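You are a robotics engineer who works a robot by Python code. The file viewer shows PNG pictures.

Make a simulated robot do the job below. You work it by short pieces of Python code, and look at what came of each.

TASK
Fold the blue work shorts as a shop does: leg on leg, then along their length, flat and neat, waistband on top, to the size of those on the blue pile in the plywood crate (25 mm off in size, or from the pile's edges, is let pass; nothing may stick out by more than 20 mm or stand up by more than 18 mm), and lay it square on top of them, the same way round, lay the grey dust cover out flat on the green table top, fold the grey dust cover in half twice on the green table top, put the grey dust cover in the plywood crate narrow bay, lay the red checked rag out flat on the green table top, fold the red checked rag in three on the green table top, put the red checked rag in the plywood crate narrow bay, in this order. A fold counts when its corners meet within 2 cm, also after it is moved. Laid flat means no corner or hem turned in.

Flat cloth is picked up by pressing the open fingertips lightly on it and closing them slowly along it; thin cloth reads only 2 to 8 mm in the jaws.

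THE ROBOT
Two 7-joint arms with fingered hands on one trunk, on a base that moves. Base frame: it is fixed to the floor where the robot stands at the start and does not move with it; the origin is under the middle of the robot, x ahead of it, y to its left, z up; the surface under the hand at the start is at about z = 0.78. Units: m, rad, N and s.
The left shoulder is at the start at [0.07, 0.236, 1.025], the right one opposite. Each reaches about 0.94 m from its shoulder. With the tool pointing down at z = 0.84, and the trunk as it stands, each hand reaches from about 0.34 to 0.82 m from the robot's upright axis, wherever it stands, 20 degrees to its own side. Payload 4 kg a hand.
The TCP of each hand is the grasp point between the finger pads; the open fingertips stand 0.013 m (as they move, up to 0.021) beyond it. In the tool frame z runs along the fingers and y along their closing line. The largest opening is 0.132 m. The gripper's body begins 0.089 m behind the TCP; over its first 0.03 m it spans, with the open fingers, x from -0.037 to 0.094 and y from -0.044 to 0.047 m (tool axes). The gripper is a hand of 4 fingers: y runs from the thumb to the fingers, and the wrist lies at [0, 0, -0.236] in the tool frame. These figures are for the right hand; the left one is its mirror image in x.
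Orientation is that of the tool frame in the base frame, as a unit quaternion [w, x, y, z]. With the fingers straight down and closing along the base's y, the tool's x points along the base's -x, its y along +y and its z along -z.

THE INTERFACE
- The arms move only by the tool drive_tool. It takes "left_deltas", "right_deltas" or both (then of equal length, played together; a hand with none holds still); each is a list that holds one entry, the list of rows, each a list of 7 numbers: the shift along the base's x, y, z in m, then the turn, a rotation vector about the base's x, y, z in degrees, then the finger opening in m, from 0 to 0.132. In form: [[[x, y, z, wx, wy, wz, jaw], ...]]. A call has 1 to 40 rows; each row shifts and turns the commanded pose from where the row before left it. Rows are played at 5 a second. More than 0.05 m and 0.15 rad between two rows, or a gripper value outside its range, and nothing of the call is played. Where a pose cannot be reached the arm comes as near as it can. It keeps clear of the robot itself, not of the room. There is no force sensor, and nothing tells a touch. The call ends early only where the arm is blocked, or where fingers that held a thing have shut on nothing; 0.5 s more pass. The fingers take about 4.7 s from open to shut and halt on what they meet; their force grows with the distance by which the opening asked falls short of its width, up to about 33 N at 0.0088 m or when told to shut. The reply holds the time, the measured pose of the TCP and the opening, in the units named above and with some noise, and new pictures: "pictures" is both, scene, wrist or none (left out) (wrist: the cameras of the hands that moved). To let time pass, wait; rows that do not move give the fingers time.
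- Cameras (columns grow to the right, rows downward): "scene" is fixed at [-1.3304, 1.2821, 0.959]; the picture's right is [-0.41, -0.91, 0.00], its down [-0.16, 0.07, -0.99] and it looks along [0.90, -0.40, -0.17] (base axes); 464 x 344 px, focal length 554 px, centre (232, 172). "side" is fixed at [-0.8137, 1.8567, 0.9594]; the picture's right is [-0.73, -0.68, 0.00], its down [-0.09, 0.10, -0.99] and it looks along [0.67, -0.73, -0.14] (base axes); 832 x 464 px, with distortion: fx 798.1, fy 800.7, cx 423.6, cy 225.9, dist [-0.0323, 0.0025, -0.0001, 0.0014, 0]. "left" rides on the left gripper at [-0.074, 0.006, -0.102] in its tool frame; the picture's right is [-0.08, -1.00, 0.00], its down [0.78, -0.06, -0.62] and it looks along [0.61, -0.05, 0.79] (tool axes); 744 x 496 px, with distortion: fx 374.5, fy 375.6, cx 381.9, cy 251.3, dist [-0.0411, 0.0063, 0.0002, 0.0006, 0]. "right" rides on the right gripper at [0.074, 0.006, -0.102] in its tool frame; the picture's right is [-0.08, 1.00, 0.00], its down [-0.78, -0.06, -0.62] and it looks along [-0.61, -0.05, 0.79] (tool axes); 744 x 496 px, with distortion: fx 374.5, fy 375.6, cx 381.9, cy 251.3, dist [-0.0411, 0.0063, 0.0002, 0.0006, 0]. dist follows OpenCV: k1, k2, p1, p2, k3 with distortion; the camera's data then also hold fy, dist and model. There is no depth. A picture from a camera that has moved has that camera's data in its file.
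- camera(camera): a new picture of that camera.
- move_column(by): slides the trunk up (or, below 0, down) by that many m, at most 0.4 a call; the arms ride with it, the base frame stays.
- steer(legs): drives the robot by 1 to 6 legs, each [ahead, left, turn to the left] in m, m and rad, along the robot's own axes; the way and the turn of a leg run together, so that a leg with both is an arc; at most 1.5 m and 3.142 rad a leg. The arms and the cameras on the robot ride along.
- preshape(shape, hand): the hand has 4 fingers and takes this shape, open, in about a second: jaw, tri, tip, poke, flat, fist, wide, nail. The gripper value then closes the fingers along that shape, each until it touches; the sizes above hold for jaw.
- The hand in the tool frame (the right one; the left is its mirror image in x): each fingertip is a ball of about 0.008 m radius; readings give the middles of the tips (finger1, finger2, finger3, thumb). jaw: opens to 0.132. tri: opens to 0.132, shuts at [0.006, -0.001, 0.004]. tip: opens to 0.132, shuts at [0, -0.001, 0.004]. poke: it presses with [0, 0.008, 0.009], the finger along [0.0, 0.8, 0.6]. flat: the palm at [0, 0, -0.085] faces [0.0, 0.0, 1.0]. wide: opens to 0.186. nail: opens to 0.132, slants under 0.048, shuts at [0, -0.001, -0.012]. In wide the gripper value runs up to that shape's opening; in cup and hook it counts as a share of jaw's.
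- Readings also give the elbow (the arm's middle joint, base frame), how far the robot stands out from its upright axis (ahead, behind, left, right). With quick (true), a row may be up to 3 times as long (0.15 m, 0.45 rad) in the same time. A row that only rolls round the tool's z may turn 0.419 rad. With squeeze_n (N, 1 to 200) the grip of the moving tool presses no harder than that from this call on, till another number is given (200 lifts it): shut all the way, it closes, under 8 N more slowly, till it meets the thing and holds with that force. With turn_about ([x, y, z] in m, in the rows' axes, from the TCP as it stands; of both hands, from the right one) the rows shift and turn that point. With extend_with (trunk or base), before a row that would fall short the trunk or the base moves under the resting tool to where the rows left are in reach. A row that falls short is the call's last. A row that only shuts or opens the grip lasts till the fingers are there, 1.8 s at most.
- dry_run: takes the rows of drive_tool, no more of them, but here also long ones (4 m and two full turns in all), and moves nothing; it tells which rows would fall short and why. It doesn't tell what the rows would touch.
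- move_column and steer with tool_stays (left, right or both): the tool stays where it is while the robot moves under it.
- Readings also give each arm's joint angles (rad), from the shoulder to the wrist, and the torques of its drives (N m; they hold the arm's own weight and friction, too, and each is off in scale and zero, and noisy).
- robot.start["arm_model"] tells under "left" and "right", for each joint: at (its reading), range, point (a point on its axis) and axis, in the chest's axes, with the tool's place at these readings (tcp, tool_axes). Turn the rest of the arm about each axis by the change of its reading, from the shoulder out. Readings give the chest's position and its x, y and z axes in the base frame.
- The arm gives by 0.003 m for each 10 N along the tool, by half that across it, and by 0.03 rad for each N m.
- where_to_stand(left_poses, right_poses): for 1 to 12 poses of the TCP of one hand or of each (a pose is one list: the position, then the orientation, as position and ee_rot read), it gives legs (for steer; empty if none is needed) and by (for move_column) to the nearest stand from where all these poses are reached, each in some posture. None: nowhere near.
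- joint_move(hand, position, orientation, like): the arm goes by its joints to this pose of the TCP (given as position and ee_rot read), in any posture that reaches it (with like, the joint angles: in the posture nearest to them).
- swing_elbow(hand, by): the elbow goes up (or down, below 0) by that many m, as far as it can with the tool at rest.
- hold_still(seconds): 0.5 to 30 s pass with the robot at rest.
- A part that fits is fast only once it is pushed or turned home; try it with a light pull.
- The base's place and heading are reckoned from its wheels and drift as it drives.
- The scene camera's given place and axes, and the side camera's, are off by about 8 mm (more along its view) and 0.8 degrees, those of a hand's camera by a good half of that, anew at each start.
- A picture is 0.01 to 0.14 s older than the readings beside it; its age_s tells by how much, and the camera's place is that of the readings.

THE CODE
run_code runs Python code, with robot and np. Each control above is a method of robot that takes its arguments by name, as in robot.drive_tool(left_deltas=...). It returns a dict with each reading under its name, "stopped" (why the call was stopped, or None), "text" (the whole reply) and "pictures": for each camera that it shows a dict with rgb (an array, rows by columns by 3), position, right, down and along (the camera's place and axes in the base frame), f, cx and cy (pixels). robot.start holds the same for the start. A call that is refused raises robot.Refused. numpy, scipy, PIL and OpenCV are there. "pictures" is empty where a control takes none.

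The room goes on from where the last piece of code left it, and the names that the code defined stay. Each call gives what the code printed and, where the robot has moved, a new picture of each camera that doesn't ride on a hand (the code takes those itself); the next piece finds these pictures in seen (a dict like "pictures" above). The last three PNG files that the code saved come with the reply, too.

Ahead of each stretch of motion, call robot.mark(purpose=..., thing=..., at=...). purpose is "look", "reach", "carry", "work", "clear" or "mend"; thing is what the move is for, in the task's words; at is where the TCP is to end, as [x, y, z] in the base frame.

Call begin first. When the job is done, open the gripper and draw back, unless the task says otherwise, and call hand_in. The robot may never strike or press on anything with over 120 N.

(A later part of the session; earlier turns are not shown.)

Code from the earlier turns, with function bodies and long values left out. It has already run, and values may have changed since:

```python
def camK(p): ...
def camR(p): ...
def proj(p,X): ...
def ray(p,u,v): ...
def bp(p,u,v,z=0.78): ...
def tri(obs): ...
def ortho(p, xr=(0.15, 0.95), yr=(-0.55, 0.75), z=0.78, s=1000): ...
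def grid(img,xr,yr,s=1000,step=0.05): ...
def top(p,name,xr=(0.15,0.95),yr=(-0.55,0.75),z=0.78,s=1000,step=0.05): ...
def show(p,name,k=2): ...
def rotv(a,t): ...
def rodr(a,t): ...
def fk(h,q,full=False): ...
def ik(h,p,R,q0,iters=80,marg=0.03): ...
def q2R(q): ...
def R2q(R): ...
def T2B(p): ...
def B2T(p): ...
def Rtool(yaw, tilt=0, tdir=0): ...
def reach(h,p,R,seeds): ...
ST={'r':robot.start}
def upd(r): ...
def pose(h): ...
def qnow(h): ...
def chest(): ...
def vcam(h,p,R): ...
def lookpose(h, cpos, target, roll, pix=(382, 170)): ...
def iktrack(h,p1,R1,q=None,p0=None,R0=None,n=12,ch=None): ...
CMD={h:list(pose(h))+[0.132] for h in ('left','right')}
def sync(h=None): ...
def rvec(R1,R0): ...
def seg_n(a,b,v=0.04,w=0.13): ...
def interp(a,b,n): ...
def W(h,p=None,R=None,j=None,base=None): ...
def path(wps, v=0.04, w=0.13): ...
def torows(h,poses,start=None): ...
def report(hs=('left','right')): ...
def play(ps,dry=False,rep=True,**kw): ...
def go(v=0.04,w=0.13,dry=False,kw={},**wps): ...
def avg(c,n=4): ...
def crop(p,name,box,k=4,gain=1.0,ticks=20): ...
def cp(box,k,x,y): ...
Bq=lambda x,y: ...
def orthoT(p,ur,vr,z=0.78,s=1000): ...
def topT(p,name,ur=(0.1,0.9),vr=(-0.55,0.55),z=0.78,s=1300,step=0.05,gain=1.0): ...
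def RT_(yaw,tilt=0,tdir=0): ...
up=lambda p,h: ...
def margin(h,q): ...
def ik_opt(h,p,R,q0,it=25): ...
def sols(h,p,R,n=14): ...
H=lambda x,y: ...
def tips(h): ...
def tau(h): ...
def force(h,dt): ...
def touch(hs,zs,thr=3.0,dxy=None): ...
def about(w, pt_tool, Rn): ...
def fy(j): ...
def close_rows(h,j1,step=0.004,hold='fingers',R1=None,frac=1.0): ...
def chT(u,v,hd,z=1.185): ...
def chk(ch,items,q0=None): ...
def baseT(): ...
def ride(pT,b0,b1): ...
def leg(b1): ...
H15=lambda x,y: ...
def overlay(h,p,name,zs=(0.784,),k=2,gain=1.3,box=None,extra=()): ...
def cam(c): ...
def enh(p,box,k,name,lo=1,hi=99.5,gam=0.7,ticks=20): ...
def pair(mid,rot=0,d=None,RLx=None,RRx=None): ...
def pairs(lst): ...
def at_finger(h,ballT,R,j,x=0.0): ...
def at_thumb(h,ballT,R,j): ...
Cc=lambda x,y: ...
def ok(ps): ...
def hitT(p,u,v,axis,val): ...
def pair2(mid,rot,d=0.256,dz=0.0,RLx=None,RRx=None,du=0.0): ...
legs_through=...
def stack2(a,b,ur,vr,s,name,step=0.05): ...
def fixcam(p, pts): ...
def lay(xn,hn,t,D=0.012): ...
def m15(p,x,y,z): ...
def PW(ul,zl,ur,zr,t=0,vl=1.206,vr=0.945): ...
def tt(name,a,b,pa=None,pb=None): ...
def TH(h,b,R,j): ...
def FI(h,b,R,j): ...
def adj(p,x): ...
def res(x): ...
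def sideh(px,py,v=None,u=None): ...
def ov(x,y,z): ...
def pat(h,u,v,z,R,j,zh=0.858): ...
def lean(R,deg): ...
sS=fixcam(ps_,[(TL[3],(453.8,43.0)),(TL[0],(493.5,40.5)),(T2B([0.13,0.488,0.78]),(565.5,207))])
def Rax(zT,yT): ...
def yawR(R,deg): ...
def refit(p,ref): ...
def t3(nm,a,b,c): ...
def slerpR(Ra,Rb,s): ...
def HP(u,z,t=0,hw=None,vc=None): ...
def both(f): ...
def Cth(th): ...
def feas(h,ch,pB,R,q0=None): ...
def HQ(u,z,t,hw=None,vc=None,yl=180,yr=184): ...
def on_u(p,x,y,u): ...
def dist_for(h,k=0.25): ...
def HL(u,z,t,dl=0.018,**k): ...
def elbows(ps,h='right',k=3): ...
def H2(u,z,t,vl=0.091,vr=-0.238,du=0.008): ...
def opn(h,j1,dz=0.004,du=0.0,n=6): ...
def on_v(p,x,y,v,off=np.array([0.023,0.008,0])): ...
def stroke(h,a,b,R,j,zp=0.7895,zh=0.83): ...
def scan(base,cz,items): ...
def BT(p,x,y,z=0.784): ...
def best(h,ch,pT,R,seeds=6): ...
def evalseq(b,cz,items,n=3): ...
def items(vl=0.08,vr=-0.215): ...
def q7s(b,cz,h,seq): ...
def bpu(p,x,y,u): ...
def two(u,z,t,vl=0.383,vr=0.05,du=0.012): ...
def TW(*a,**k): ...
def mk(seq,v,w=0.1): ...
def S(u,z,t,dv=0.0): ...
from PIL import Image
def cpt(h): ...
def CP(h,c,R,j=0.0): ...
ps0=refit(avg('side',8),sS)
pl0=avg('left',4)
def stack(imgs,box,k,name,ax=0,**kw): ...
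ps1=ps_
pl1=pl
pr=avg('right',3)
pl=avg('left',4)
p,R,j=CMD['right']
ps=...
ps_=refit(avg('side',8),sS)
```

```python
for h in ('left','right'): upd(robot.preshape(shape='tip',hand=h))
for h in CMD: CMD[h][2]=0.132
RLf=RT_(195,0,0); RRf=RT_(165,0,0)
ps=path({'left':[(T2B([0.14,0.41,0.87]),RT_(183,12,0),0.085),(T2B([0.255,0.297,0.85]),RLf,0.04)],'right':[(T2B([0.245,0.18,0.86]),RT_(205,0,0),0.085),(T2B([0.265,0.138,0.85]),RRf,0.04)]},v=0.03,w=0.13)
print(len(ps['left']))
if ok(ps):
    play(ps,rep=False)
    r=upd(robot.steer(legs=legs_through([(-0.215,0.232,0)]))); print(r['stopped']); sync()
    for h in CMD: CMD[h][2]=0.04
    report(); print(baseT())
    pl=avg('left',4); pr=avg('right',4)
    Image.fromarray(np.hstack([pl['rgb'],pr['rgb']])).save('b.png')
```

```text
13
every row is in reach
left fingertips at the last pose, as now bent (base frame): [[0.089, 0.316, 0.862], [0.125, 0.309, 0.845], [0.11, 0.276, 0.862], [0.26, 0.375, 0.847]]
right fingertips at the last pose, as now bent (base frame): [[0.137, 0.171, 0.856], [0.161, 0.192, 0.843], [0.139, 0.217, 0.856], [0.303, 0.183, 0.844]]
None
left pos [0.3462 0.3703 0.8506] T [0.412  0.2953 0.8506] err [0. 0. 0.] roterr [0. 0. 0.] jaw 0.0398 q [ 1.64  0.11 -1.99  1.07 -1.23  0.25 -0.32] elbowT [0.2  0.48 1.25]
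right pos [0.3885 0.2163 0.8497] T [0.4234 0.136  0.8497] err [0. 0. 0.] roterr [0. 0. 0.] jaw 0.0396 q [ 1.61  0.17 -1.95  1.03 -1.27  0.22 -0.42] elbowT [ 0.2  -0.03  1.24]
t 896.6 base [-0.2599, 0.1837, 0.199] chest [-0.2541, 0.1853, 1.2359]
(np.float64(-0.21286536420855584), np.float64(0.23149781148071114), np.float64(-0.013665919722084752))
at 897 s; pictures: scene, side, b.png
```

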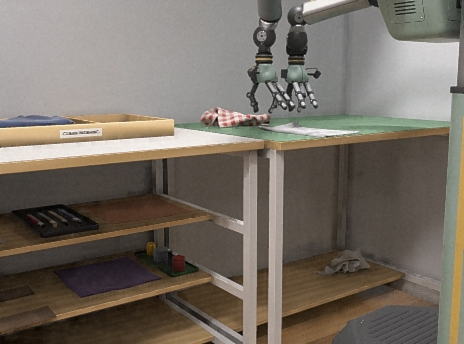

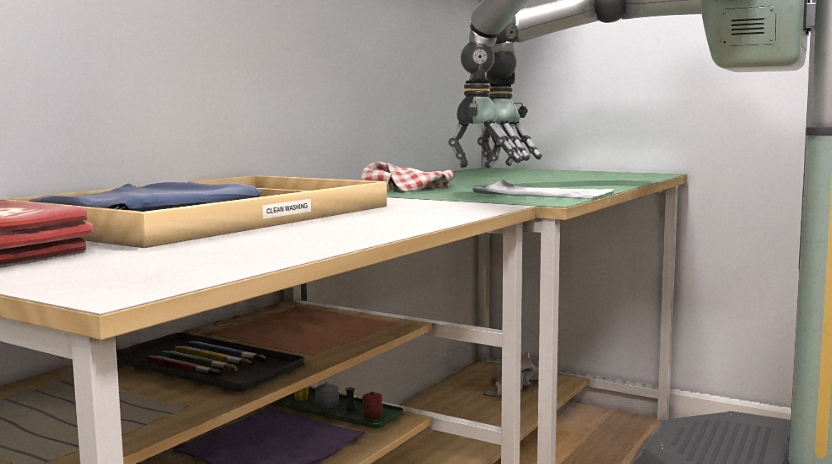

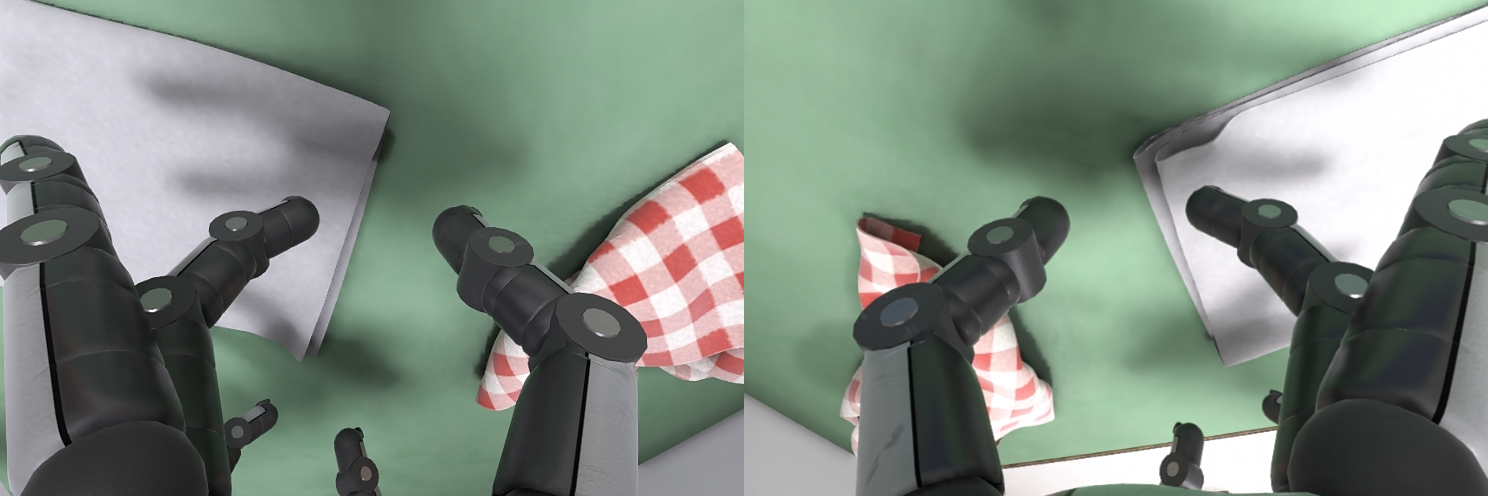

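```python
pl=avg('left',8); pr=avg('right',8)
enh(pl,(270,80,420,380),4,'a0.png',gam=1.0,ticks=10); enh(pr,(370,80,520,380),4,'a1.png',gam=1.0,ticks=10)
Image.fromarray(np.hstack([np.array(Image.open('a0.png')),np.array(Image.open('a1.png'))])).save('a.png')
tt('far-left',(390,110),(479,366)); tt('far-right top',(302,361),(411,160)); tt('far-right low',(316,355),(389,157))
```

```text
far-left [0.41  0.318 0.79 ] [array([1.1, 0.4]), array([ 0.6, -0.2])]
far-right top [0.41  0.142 0.796] [array([1.4, 0.4]), array([ 2.1, -0.8])]
far-right low [0.42  0.14  0.788] [array([2. , 0.6]), array([ 2.8, -1.2])]
at 897 s; pictures: a0.png, a1.png, a.png
```

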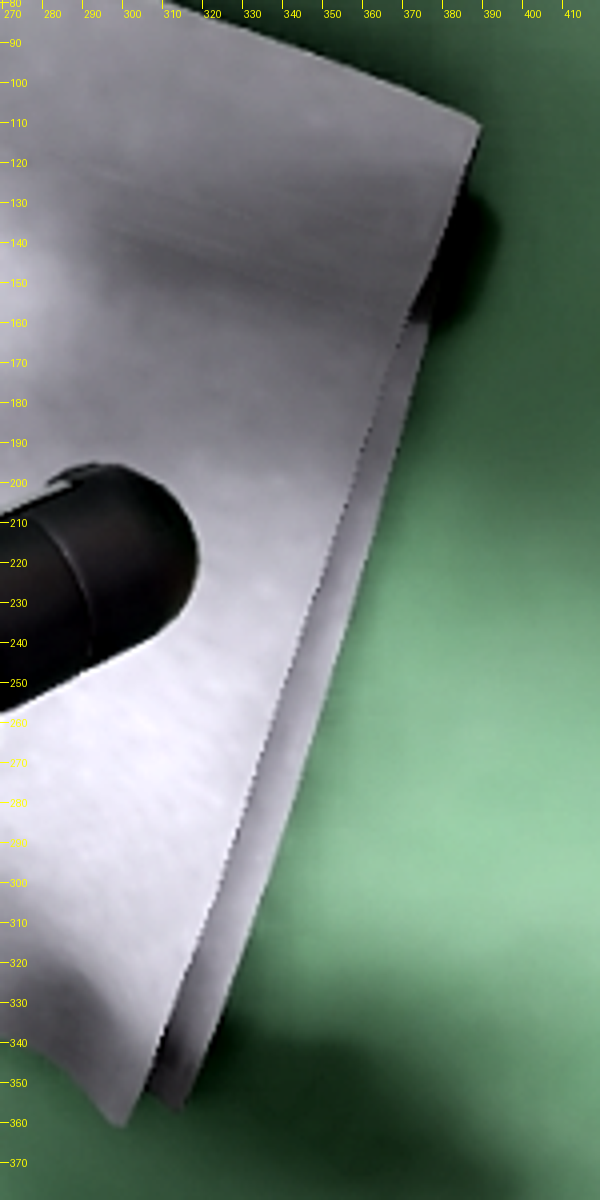

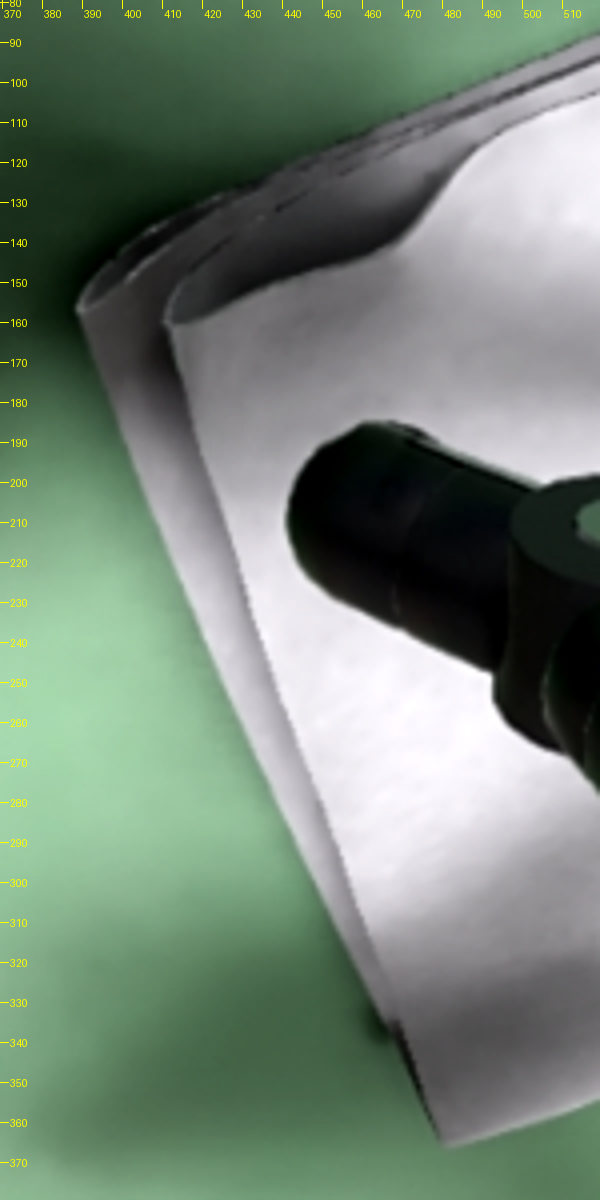

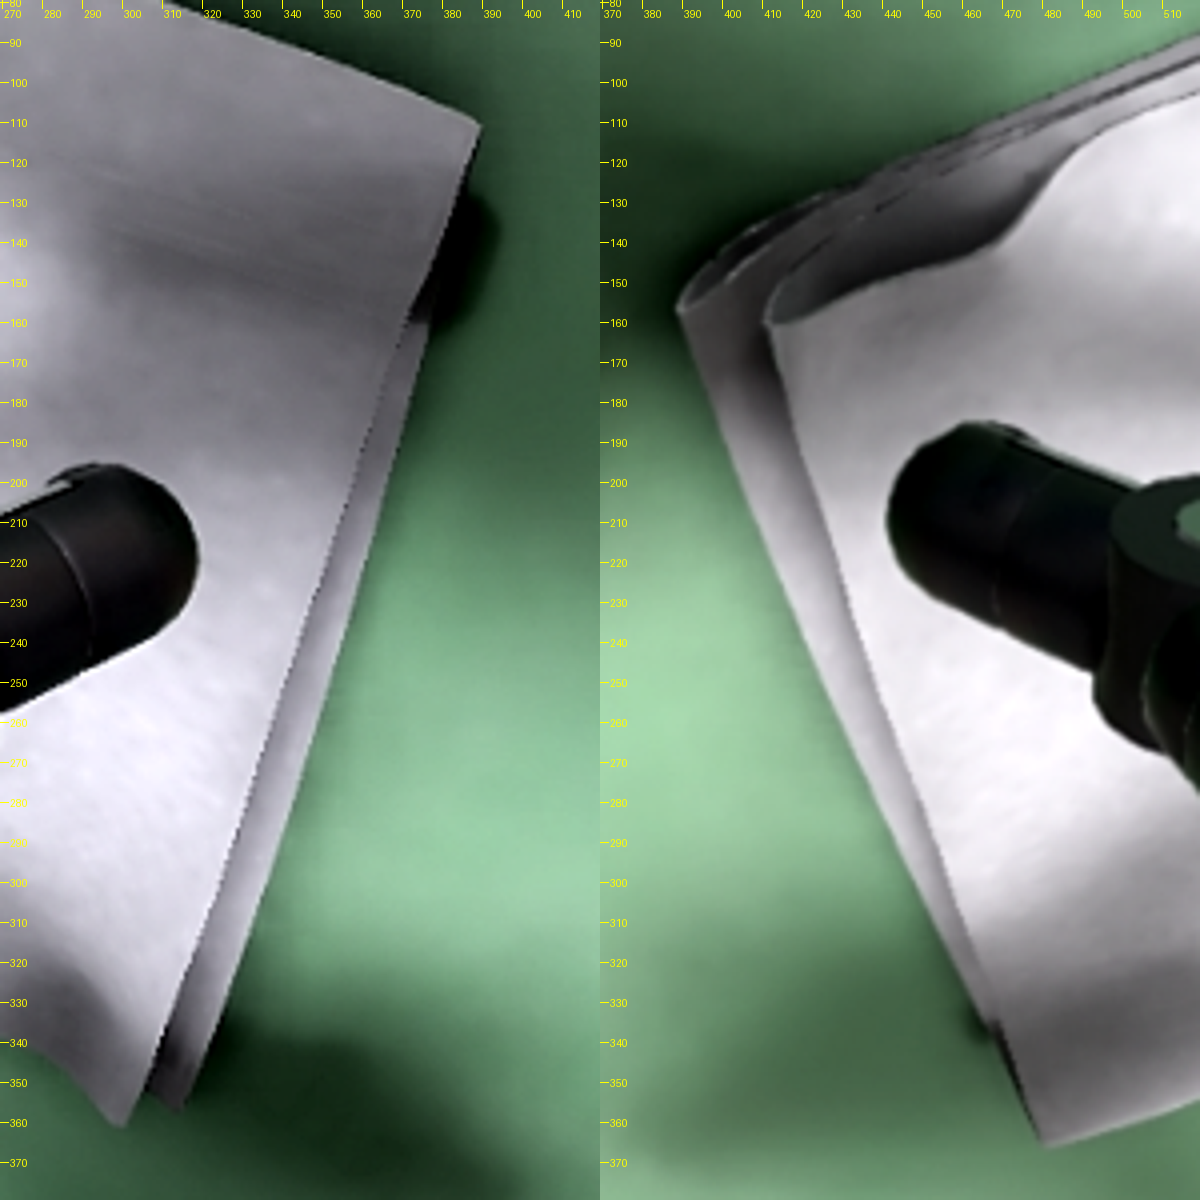

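```python
def scr(h,uv,yaw,j,zf,zt,mt=9):
    sep=j+0.018; th=min(mt,np.degrees(np.arcsin(np.clip((zf-zt+0.001)/sep,-0.5,0.5))))
    R=RT_(yaw,abs(th),yaw if th>=0 else yaw+180)
    return FI(h,[uv[0],uv[1],zf],R,j)
uvL=(0.386,0.304); uvR=(0.389,0.160)
def up(w,dz): return (w[0]+np.array([0,0,dz]),w[1],w[2])
aL=scr('left',uvL,195,0.032,0.7937,0.7915); aR=scr('right',uvR,168,0.040,0.799,0.796)
ps=path({'left':[up(aL,0.018),aL],'right':[up(aR,0.015),aR]},v=[0.016,0.006])
if ok(ps):
    play(ps,rep=False); t0=tau('left')
    print([np.round(B2T(x),4) for x in tips('left')])
    pl=avg('left',3); pr=avg('right',3); ps_=refit(avg('side',6),sS)
    Image.fromarray(np.hstack([pl['rgb'],pr['rgb']])).save('b.png'); enh(ps_,(445,165,545,205),11,'a.png',gam=0.7,ticks=10)
```

```text
every row is in reach
left fingertips at the last pose, as now bent (base frame): [[0.243, 0.362, 0.811], [0.315, 0.372, 0.794], [0.261, 0.32, 0.813], [0.366, 0.397, 0.792]]
right fingertips at the last pose, as now bent (base frame): [[0.278, 0.212, 0.819], [0.35, 0.234, 0.799], [0.281, 0.258, 0.817], [0.408, 0.233, 0.796]]
[array([0.3094, 0.3079, 0.8107]), array([0.3852, 0.3049, 0.7942]), array([0.3203, 0.2638, 0.8114]), array([0.432 , 0.3173, 0.792 ])]
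at 898 s; pictures: scene, side, b.png, a.png
```

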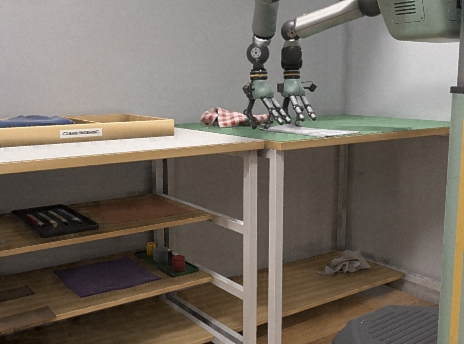

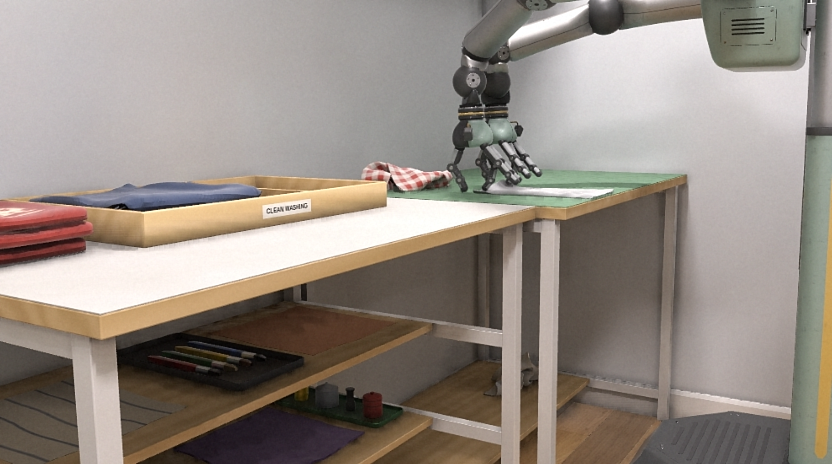

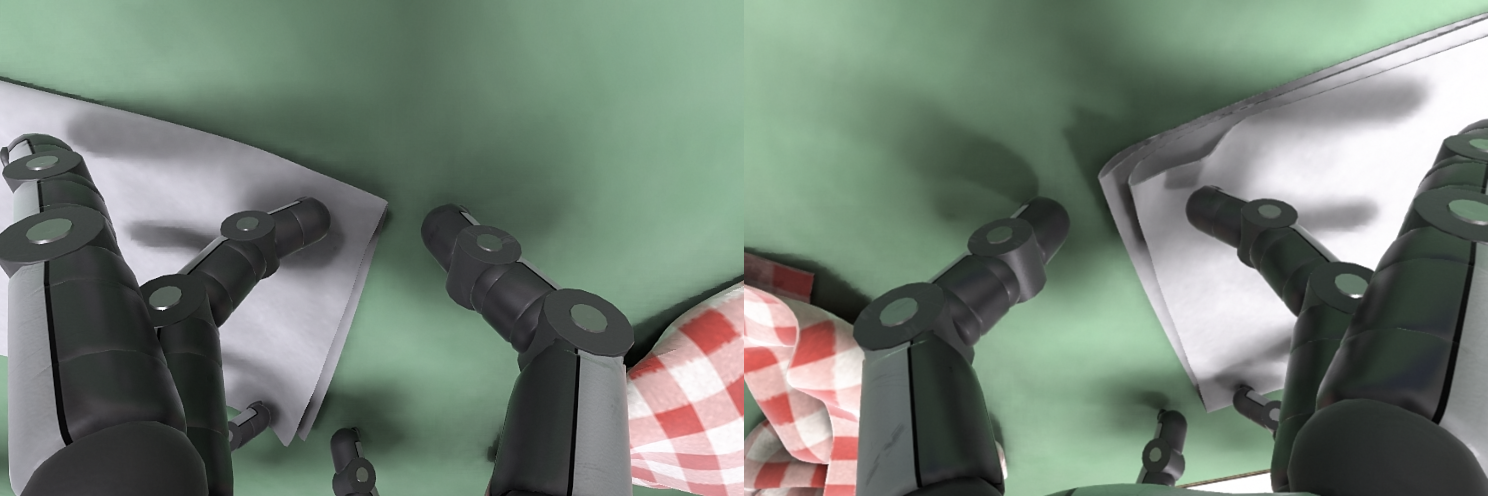

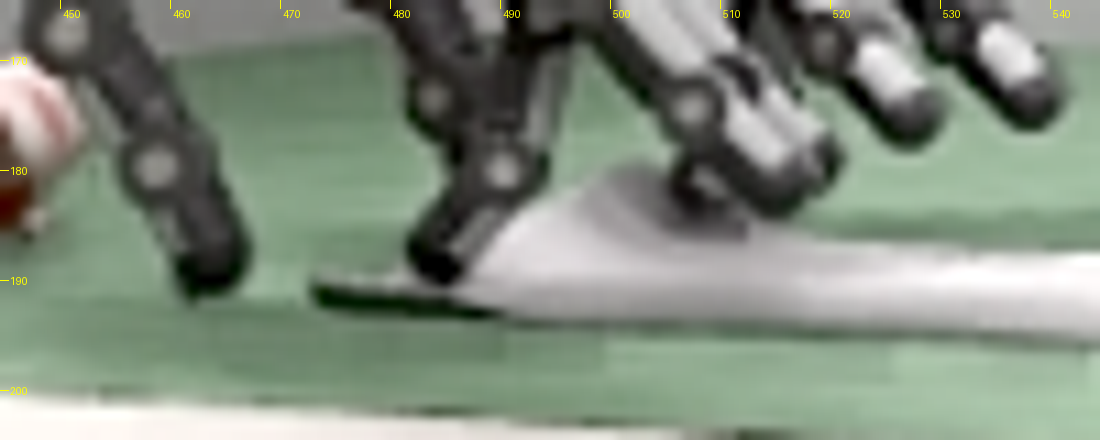

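```python
def tf(h,t,f):
    # pose from thumb ball t and finger ball f (table frame)
    t=np.array(t,float); f=np.array(f,float); d=f-t; sep=np.linalg.norm(d); j=max(0,sep-0.018)
    yaw=np.degrees(np.arctan2(d[1],d[0]))%360; th=np.degrees(np.arcsin((d[2]+0.001)/sep))
    return FI(h,f,RT_(yaw,abs(th),yaw if th>=0 else yaw+180),j)
wl=[tf('left',[0.433,0.316,0.797],[0.380,0.303,0.804]),tf('left',[0.434,0.314,0.797],[0.345,0.303,0.804]),tf('left',[0.434,0.313,0.7925],[0.338,0.302,0.7915]),tf('left',[0.433,0.313,0.7925],[0.331,0.302,0.7915])]
ps=path({'left':wl},v=[0.006,0.008,0.005,0.003]); print(len(ps['left']),[round(w[2],3) for w in wl])
if ok(ps):
    play(ps)
    print([np.round(B2T(x),4) for x in tips('left')])
    pl=avg('left',3); pr=avg('right',3); ps_=refit(avg('side',6),sS)
    Image.fromarray(np.hstack([pl['rgb'],pr['rgb']])).save('b.png'); enh(ps_,(445,165,545,205),11,'a.png',gam=0.7,ticks=10)
```

```text
9 [np.float64(0.037), np.float64(0.072), np.float64(0.079), np.float64(0.085)]
every row is in reach
left fingertips at the last pose, as now bent (base frame): [[0.214, 0.369, 0.803], [0.29, 0.369, 0.792], [0.226, 0.325, 0.804], [0.337, 0.384, 0.793]]
left pos [0.3129 0.377  0.7964] T [0.3807 0.3084 0.7964] err [-0.   1.1 -0.1] roterr [-0.   0.  -0.2] jaw 0.0767 q [ 1.57  0.18 -2.02  1.21 -1.15  0.15 -0.41] elbowT [0.2  0.5  1.22]
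t 900.8 base [-0.2599, 0.1837, 0.199] chest [-0.2543, 0.1856, 1.2359]
[array([0.2793, 0.3212, 0.8063]), array([0.3319, 0.3033, 0.7914]), array([0.2815, 0.2746, 0.8085]), array([0.4253, 0.3133, 0.7917])]
at 901 s; pictures: scene, side, b.png, a.png
```

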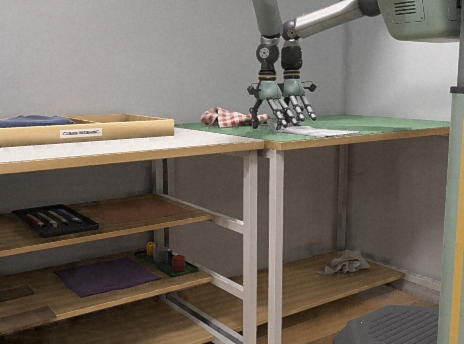

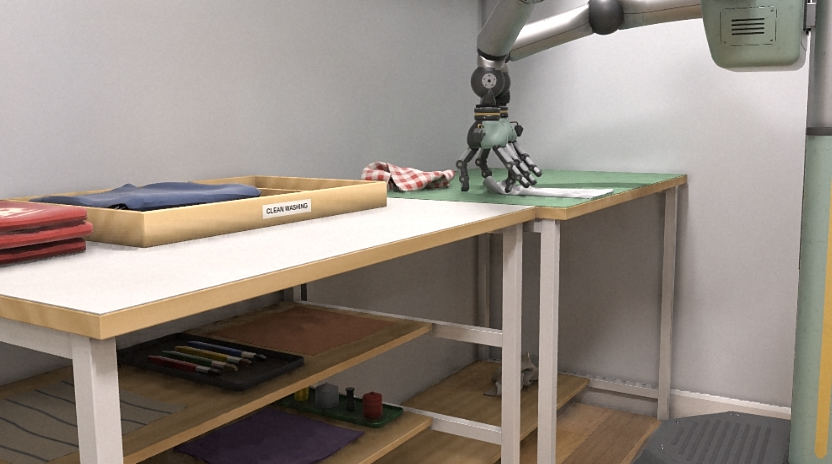

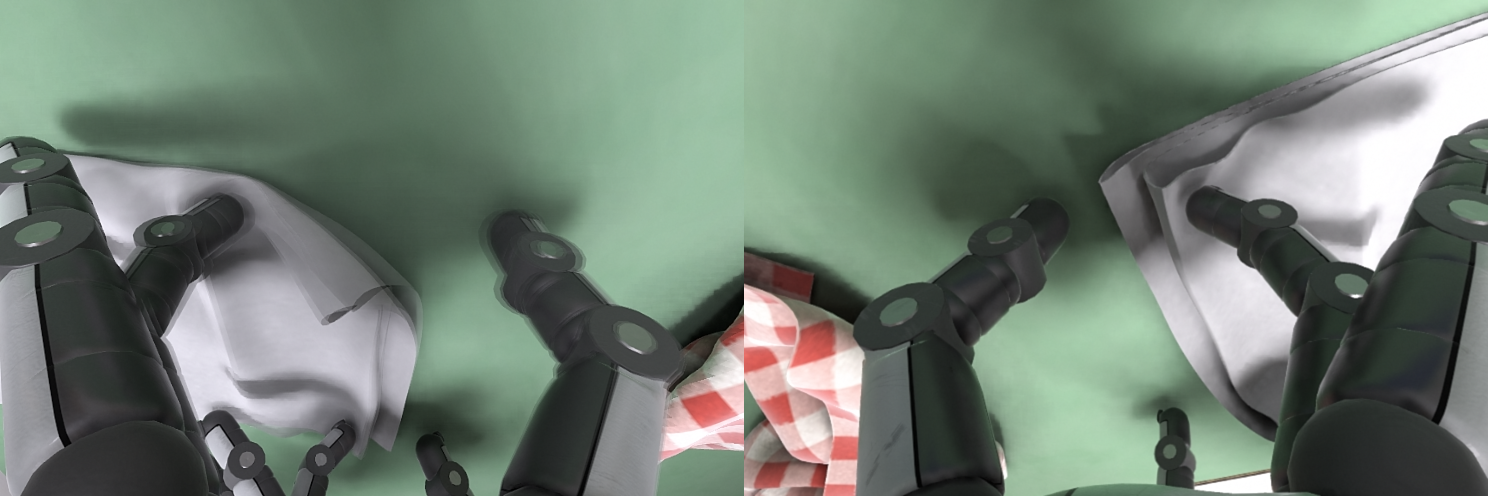

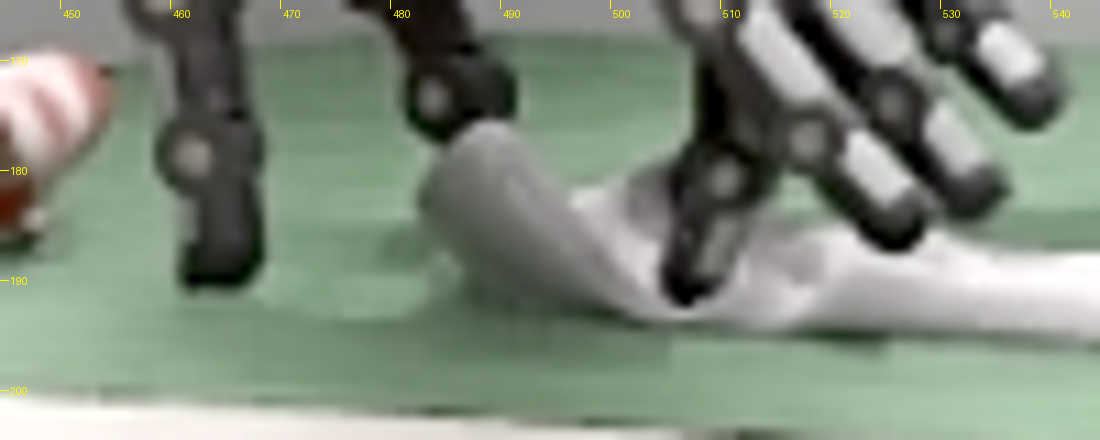

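```python
pl=avg('left',3); pr=avg('right',3); ps_=refit(avg('side',6),sS)
r=upd(robot.hold_still(seconds=0.5)) 
print([np.round(B2T(x),4) for x in tips('left')], ST['r']['left_gripper_width'])
pl=avg('left',3); pr=avg('right',3)
Image.fromarray(np.hstack([pl['rgb'],pr['rgb']])).save('b.png'); enh(pl,(150,130,560,470),3,'a.png',gam=0.9)
```

```text
[array([0.2791, 0.321 , 0.8064]), array([0.3292, 0.3029, 0.7919]), array([0.2812, 0.2744, 0.8086]), array([0.432 , 0.3137, 0.7923])] 0.0855
at 902 s; pictures: scene, side, b.png, a.png
```

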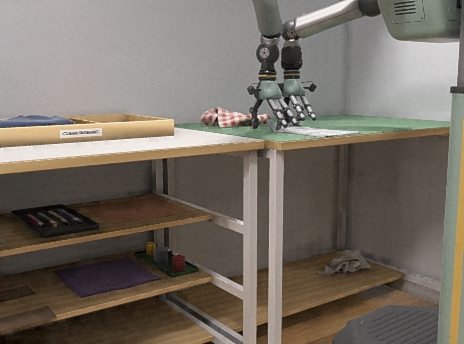

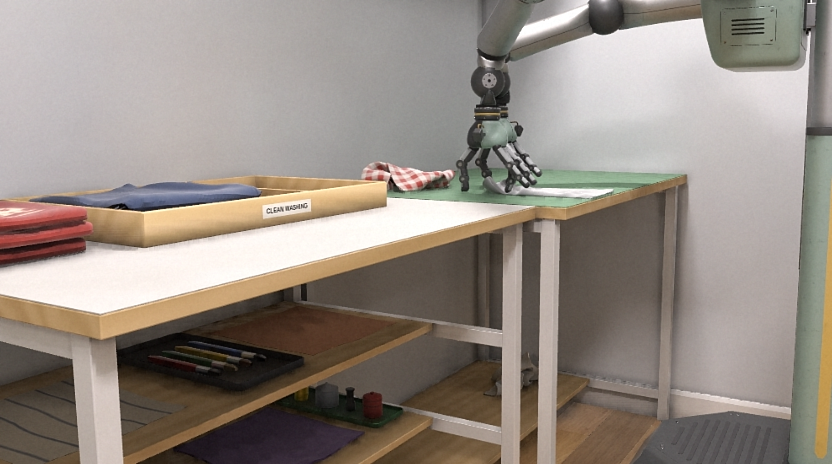

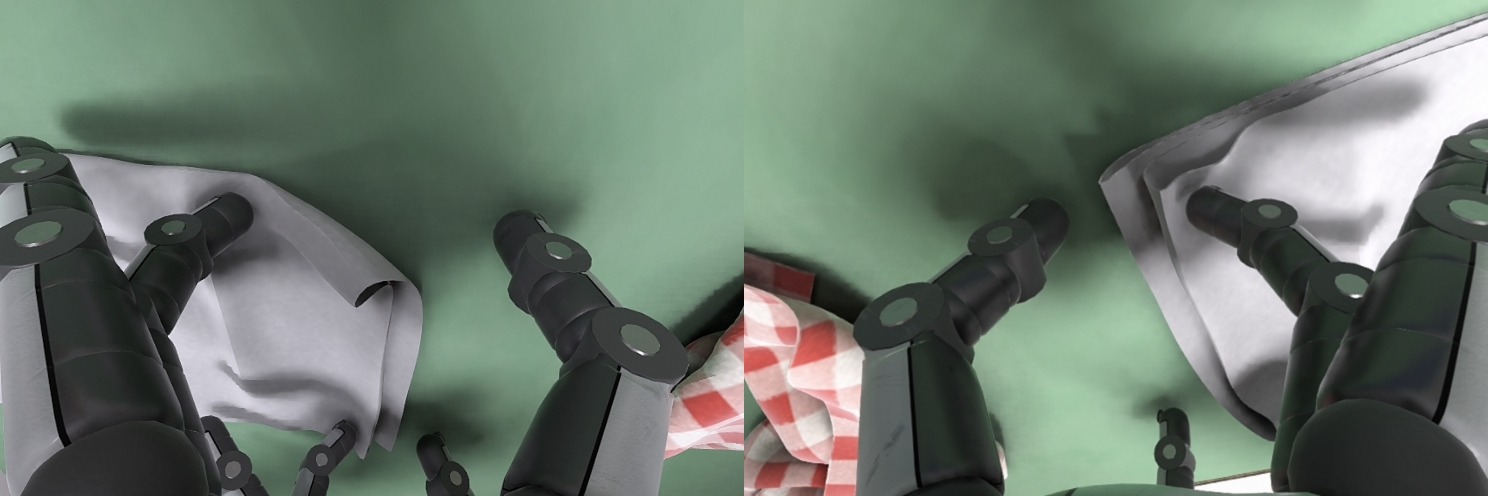

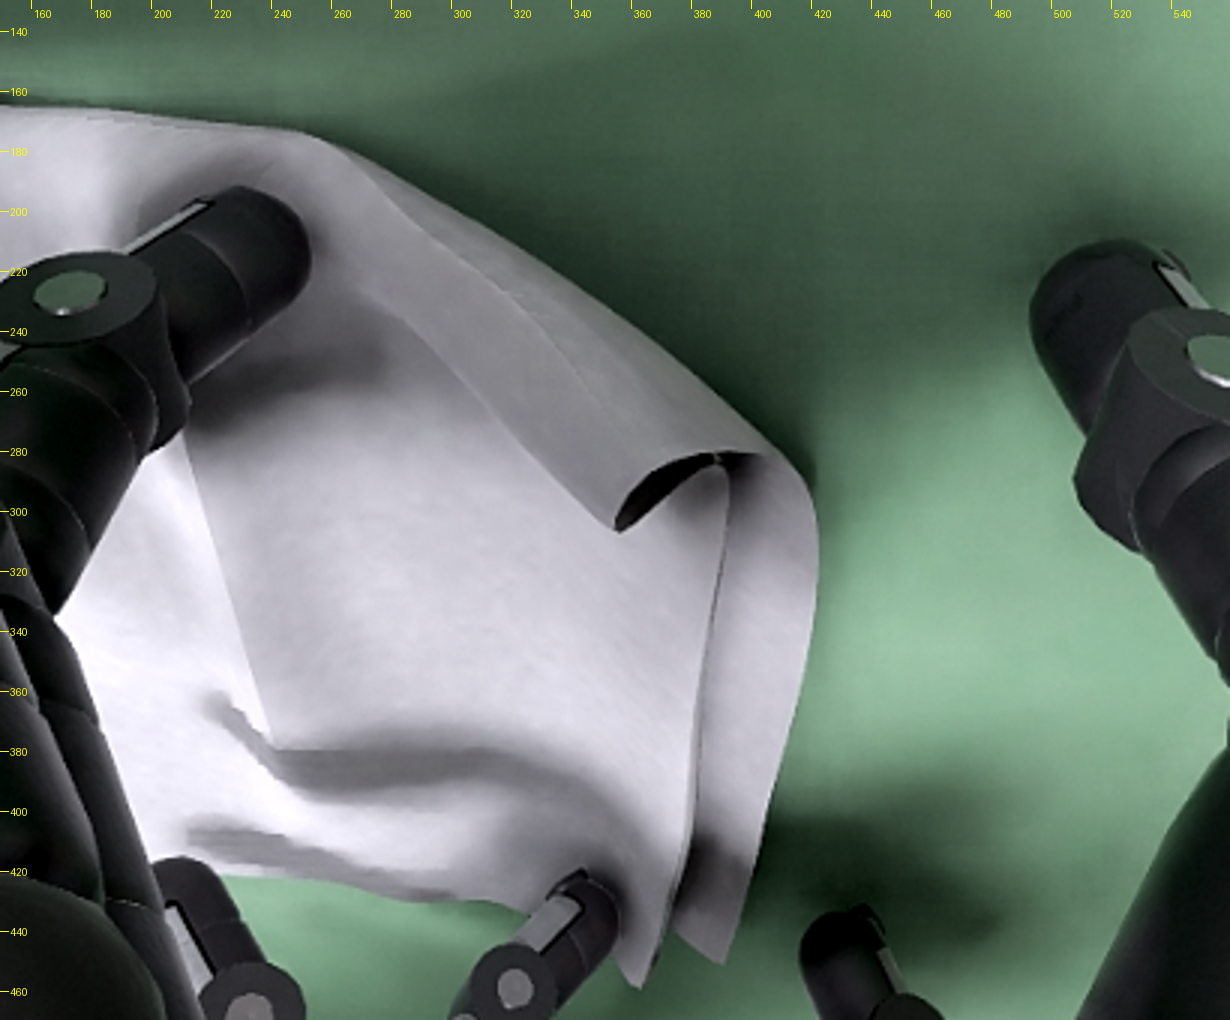

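```python
wl=[tf('left',[0.432-0.004*i,0.3135-0.0006*i,0.7925],[0.330,0.302,0.7915]) for i in range(1,8)]
wl+=[tf('left',[0.403,0.309,0.7925],[0.330+0.0038*i,0.302,0.7915]) for i in range(1,5)]
play({'left':wl+[wl[-1]]})
print([np.round(B2T(x),4) for x in tips('left')])
pl=avg('left',2); pr=avg('right',2); ps_=refit(avg('side',4),sS)
Image.fromarray(np.hstack([pl['rgb'],pr['rgb']])).save('b.png'); enh(ps_,(445,165,545,205),11,'a.png',gam=0.7,ticks=10)
```

```text
left pos [0.3053 0.3726 0.7967] T [0.3724 0.3056 0.7967] err [-0.3  0.2  0.2] roterr [-0.3 -0.2 -0.1] jaw 0.0277 q [ 1.57  0.2  -2.    1.25 -1.15  0.12 -0.37] elbowT [0.2  0.51 1.22]
t 904.7 base [-0.2599, 0.1837, 0.199] chest [-0.2544, 0.1855, 1.2359]
[array([0.2759, 0.3172, 0.801 ]), array([0.3617, 0.3039, 0.796 ]), array([0.2805, 0.2715, 0.8023]), array([0.3933, 0.3085, 0.7956])]
at 905 s; pictures: scene, side, b.png, a.png
```

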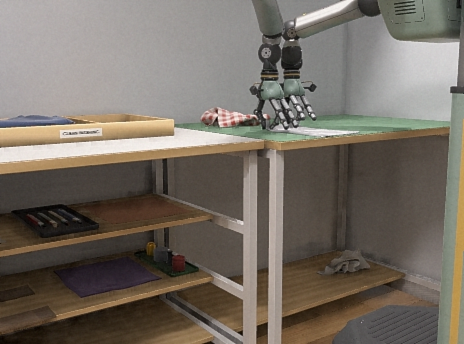

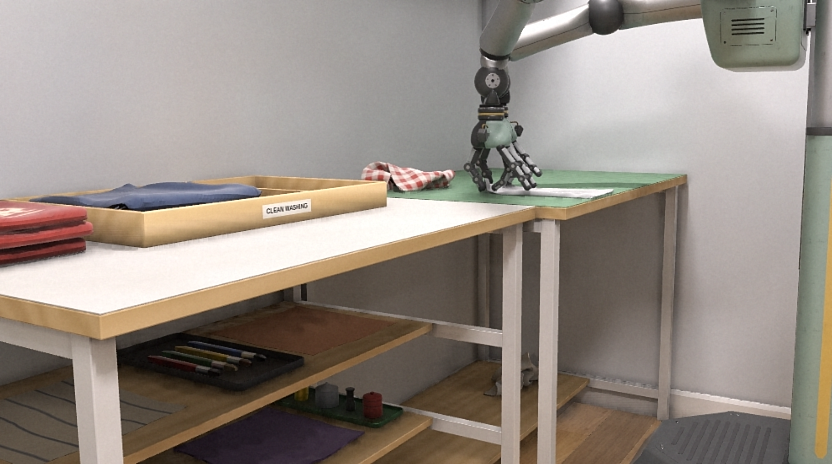

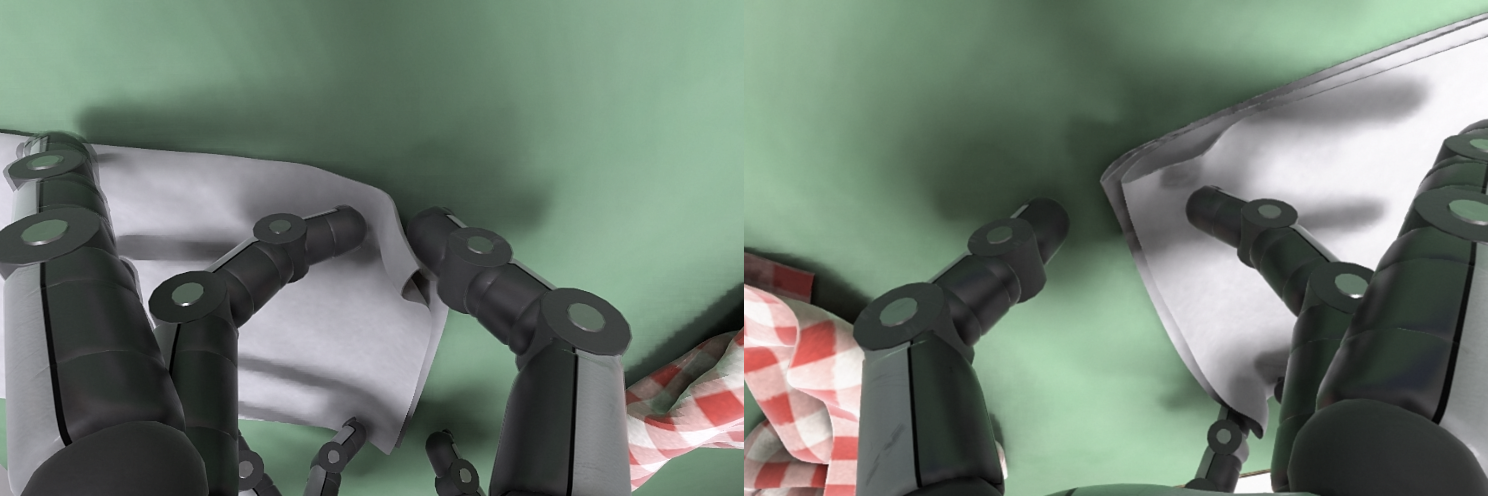

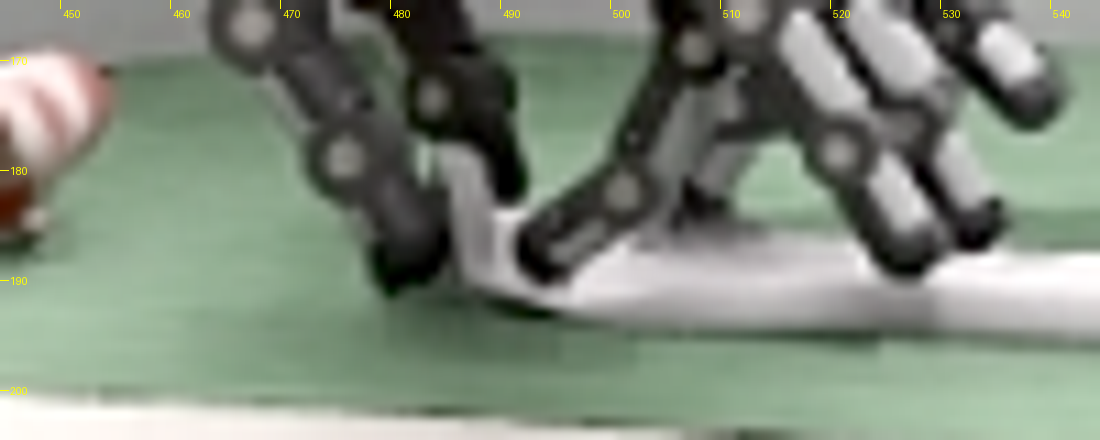

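```python
r=upd(robot.hold_still(seconds=0.5)) 
print([np.round(B2T(x),4) for x in tips('left')], ST['r']['left_gripper_width'],CMD['left'][2])
pl=avg('left',4); pr=avg('right',3); ps_=refit(avg('side',6),sS)
enh(pl,(300,150,500,350),5,'b.png',gam=0.8); enh(ps_,(445,165,545,205),11,'a.png',gam=0.7,ticks=10); enh(pr,(440,360,580,480),7,'c.png',gam=0.8)
```

```text
[array([0.2788, 0.3174, 0.7998]), array([0.3569, 0.3042, 0.7923]), array([0.2859, 0.2717, 0.8005]), array([0.3929, 0.3079, 0.7941])] 0.0229 0.04023091962179545
at 905 s; pictures: scene, side, b.png, a.png, c.png
```

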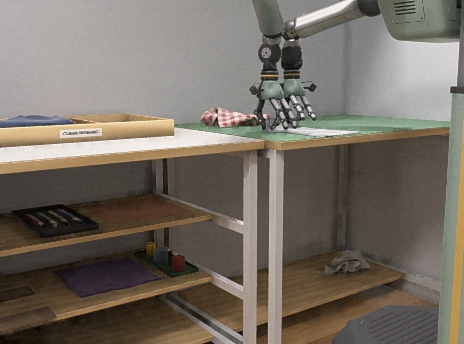

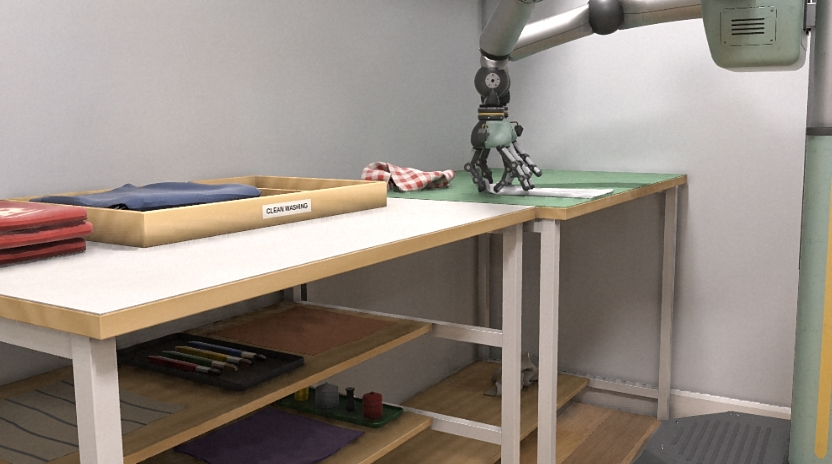

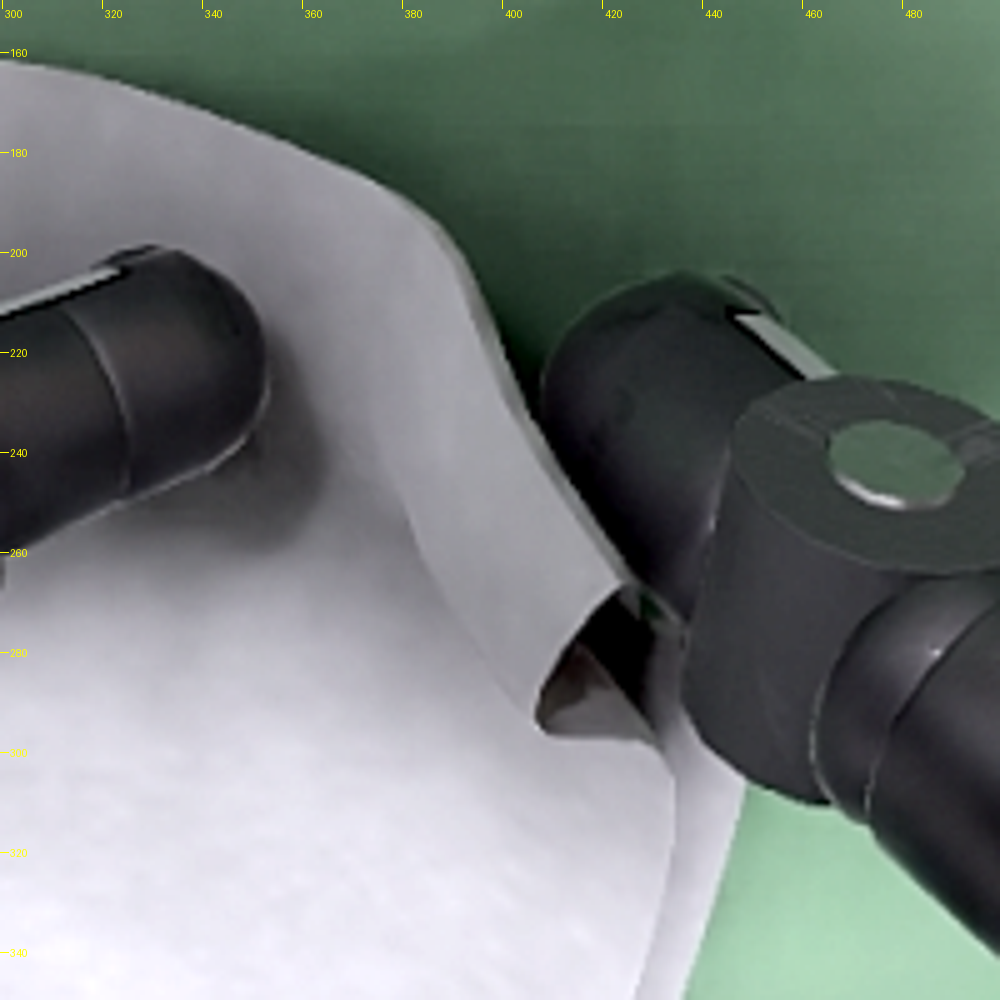

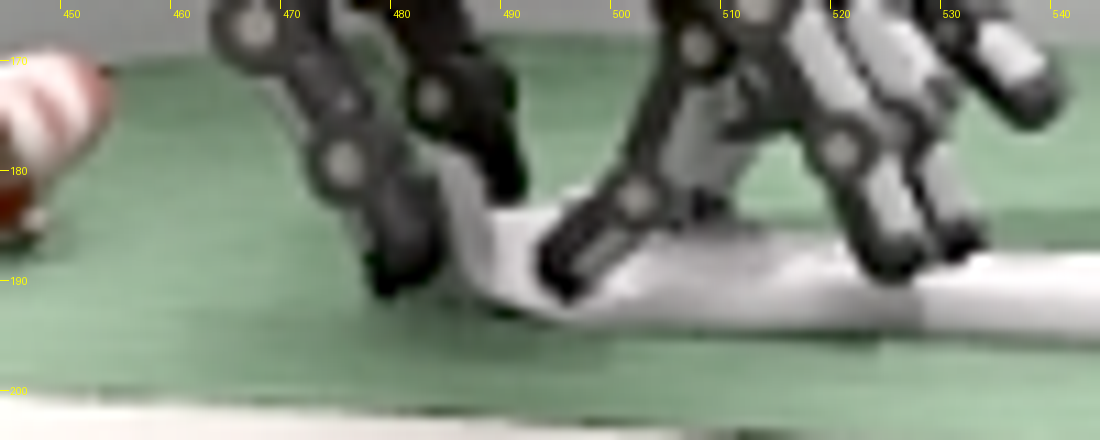

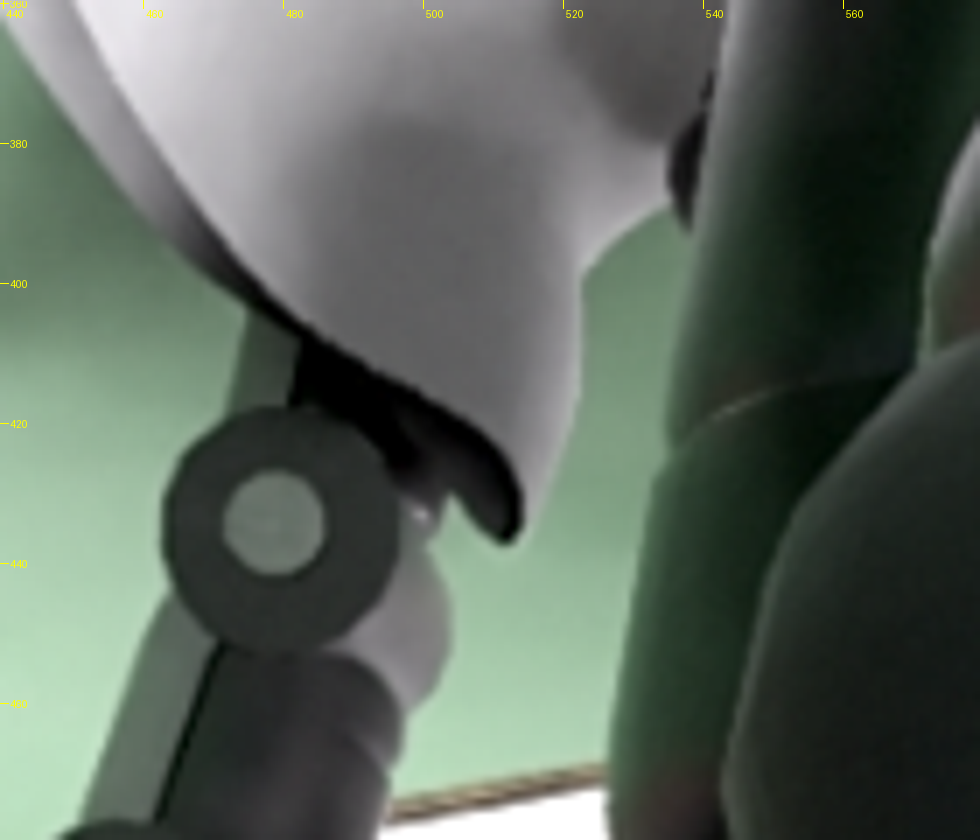

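```python
tt('tip1',(407,293),(511,437)); tt('tip2',(426,266),(499,433)); tt('base',(388,190),(524,396))
print(np.round(B2T(tips('left')[3]),4), proj(pr,tips('left')[3]), proj(pr,tips('left')[1]))
```

```text
tip1 [0.386 0.299 0.815] [array([6.9, 1. ]), array([ 3.6, -1.7])]
tip2 [0.391 0.306 0.809] [array([7.3, 1.3]), array([ 3.6, -1.9])]
base [0.373 0.317 0.786] [array([-4.8, -0.2]), array([-2.6,  0.9])]
[0.3929 0.3079 0.7941] [491.7051 409.6029] [550.8182 389.9198]
at 905 s; pictures: none, as the robot has not moved
```

```python
Rl=RT_(190,0,0)
wl=[TH('left',[0.393,0.305,0.798],Rl,0.020),TH('left',[0.393,0.301,0.801],Rl,0.016),TH('left',[0.393,0.299,0.802],Rl,0.012),TH('left',[0.392,0.299,0.802],Rl,0.008),TH('left',[0.391,0.299,0.802],Rl,0.004),TH('left',[0.391,0.299,0.802],Rl,0.0)]
play({'left':wl+[wl[-1]]*2})
print([np.round(B2T(x),4) for x in tips('left')])
pl=avg('left',3); pr=avg('right',3); ps_=refit(avg('side',4),sS)
Image.fromarray(np.hstack([pl['rgb'],pr['rgb']])).save('b.png'); enh(ps_,(445,165,545,205),11,'a.png',gam=0.7,ticks=10); enh(pl,(300,150,500,350),5,'c.png',gam=0.8)
```

```text
left pos [0.3156 0.3663 0.8059] T [0.3813 0.2974 0.8059] err [0.1 0.1 0.4] roterr [-0.  -0.3 -0.2] jaw 0.0076 q [ 1.57  0.17 -1.99  1.2  -1.18  0.14 -0.33] elbowT [0.2  0.5  1.22]
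t 907.5 base [-0.2599, 0.1837, 0.199] chest [-0.2543, 0.1855, 1.2359]
[array([0.301 , 0.3069, 0.8025]), array([0.3759, 0.2955, 0.8034]), array([0.3082, 0.2617, 0.803 ]), array([0.3944, 0.2997, 0.8033])]
at 907 s; pictures: scene, side, b.png, a.png, c.png
```

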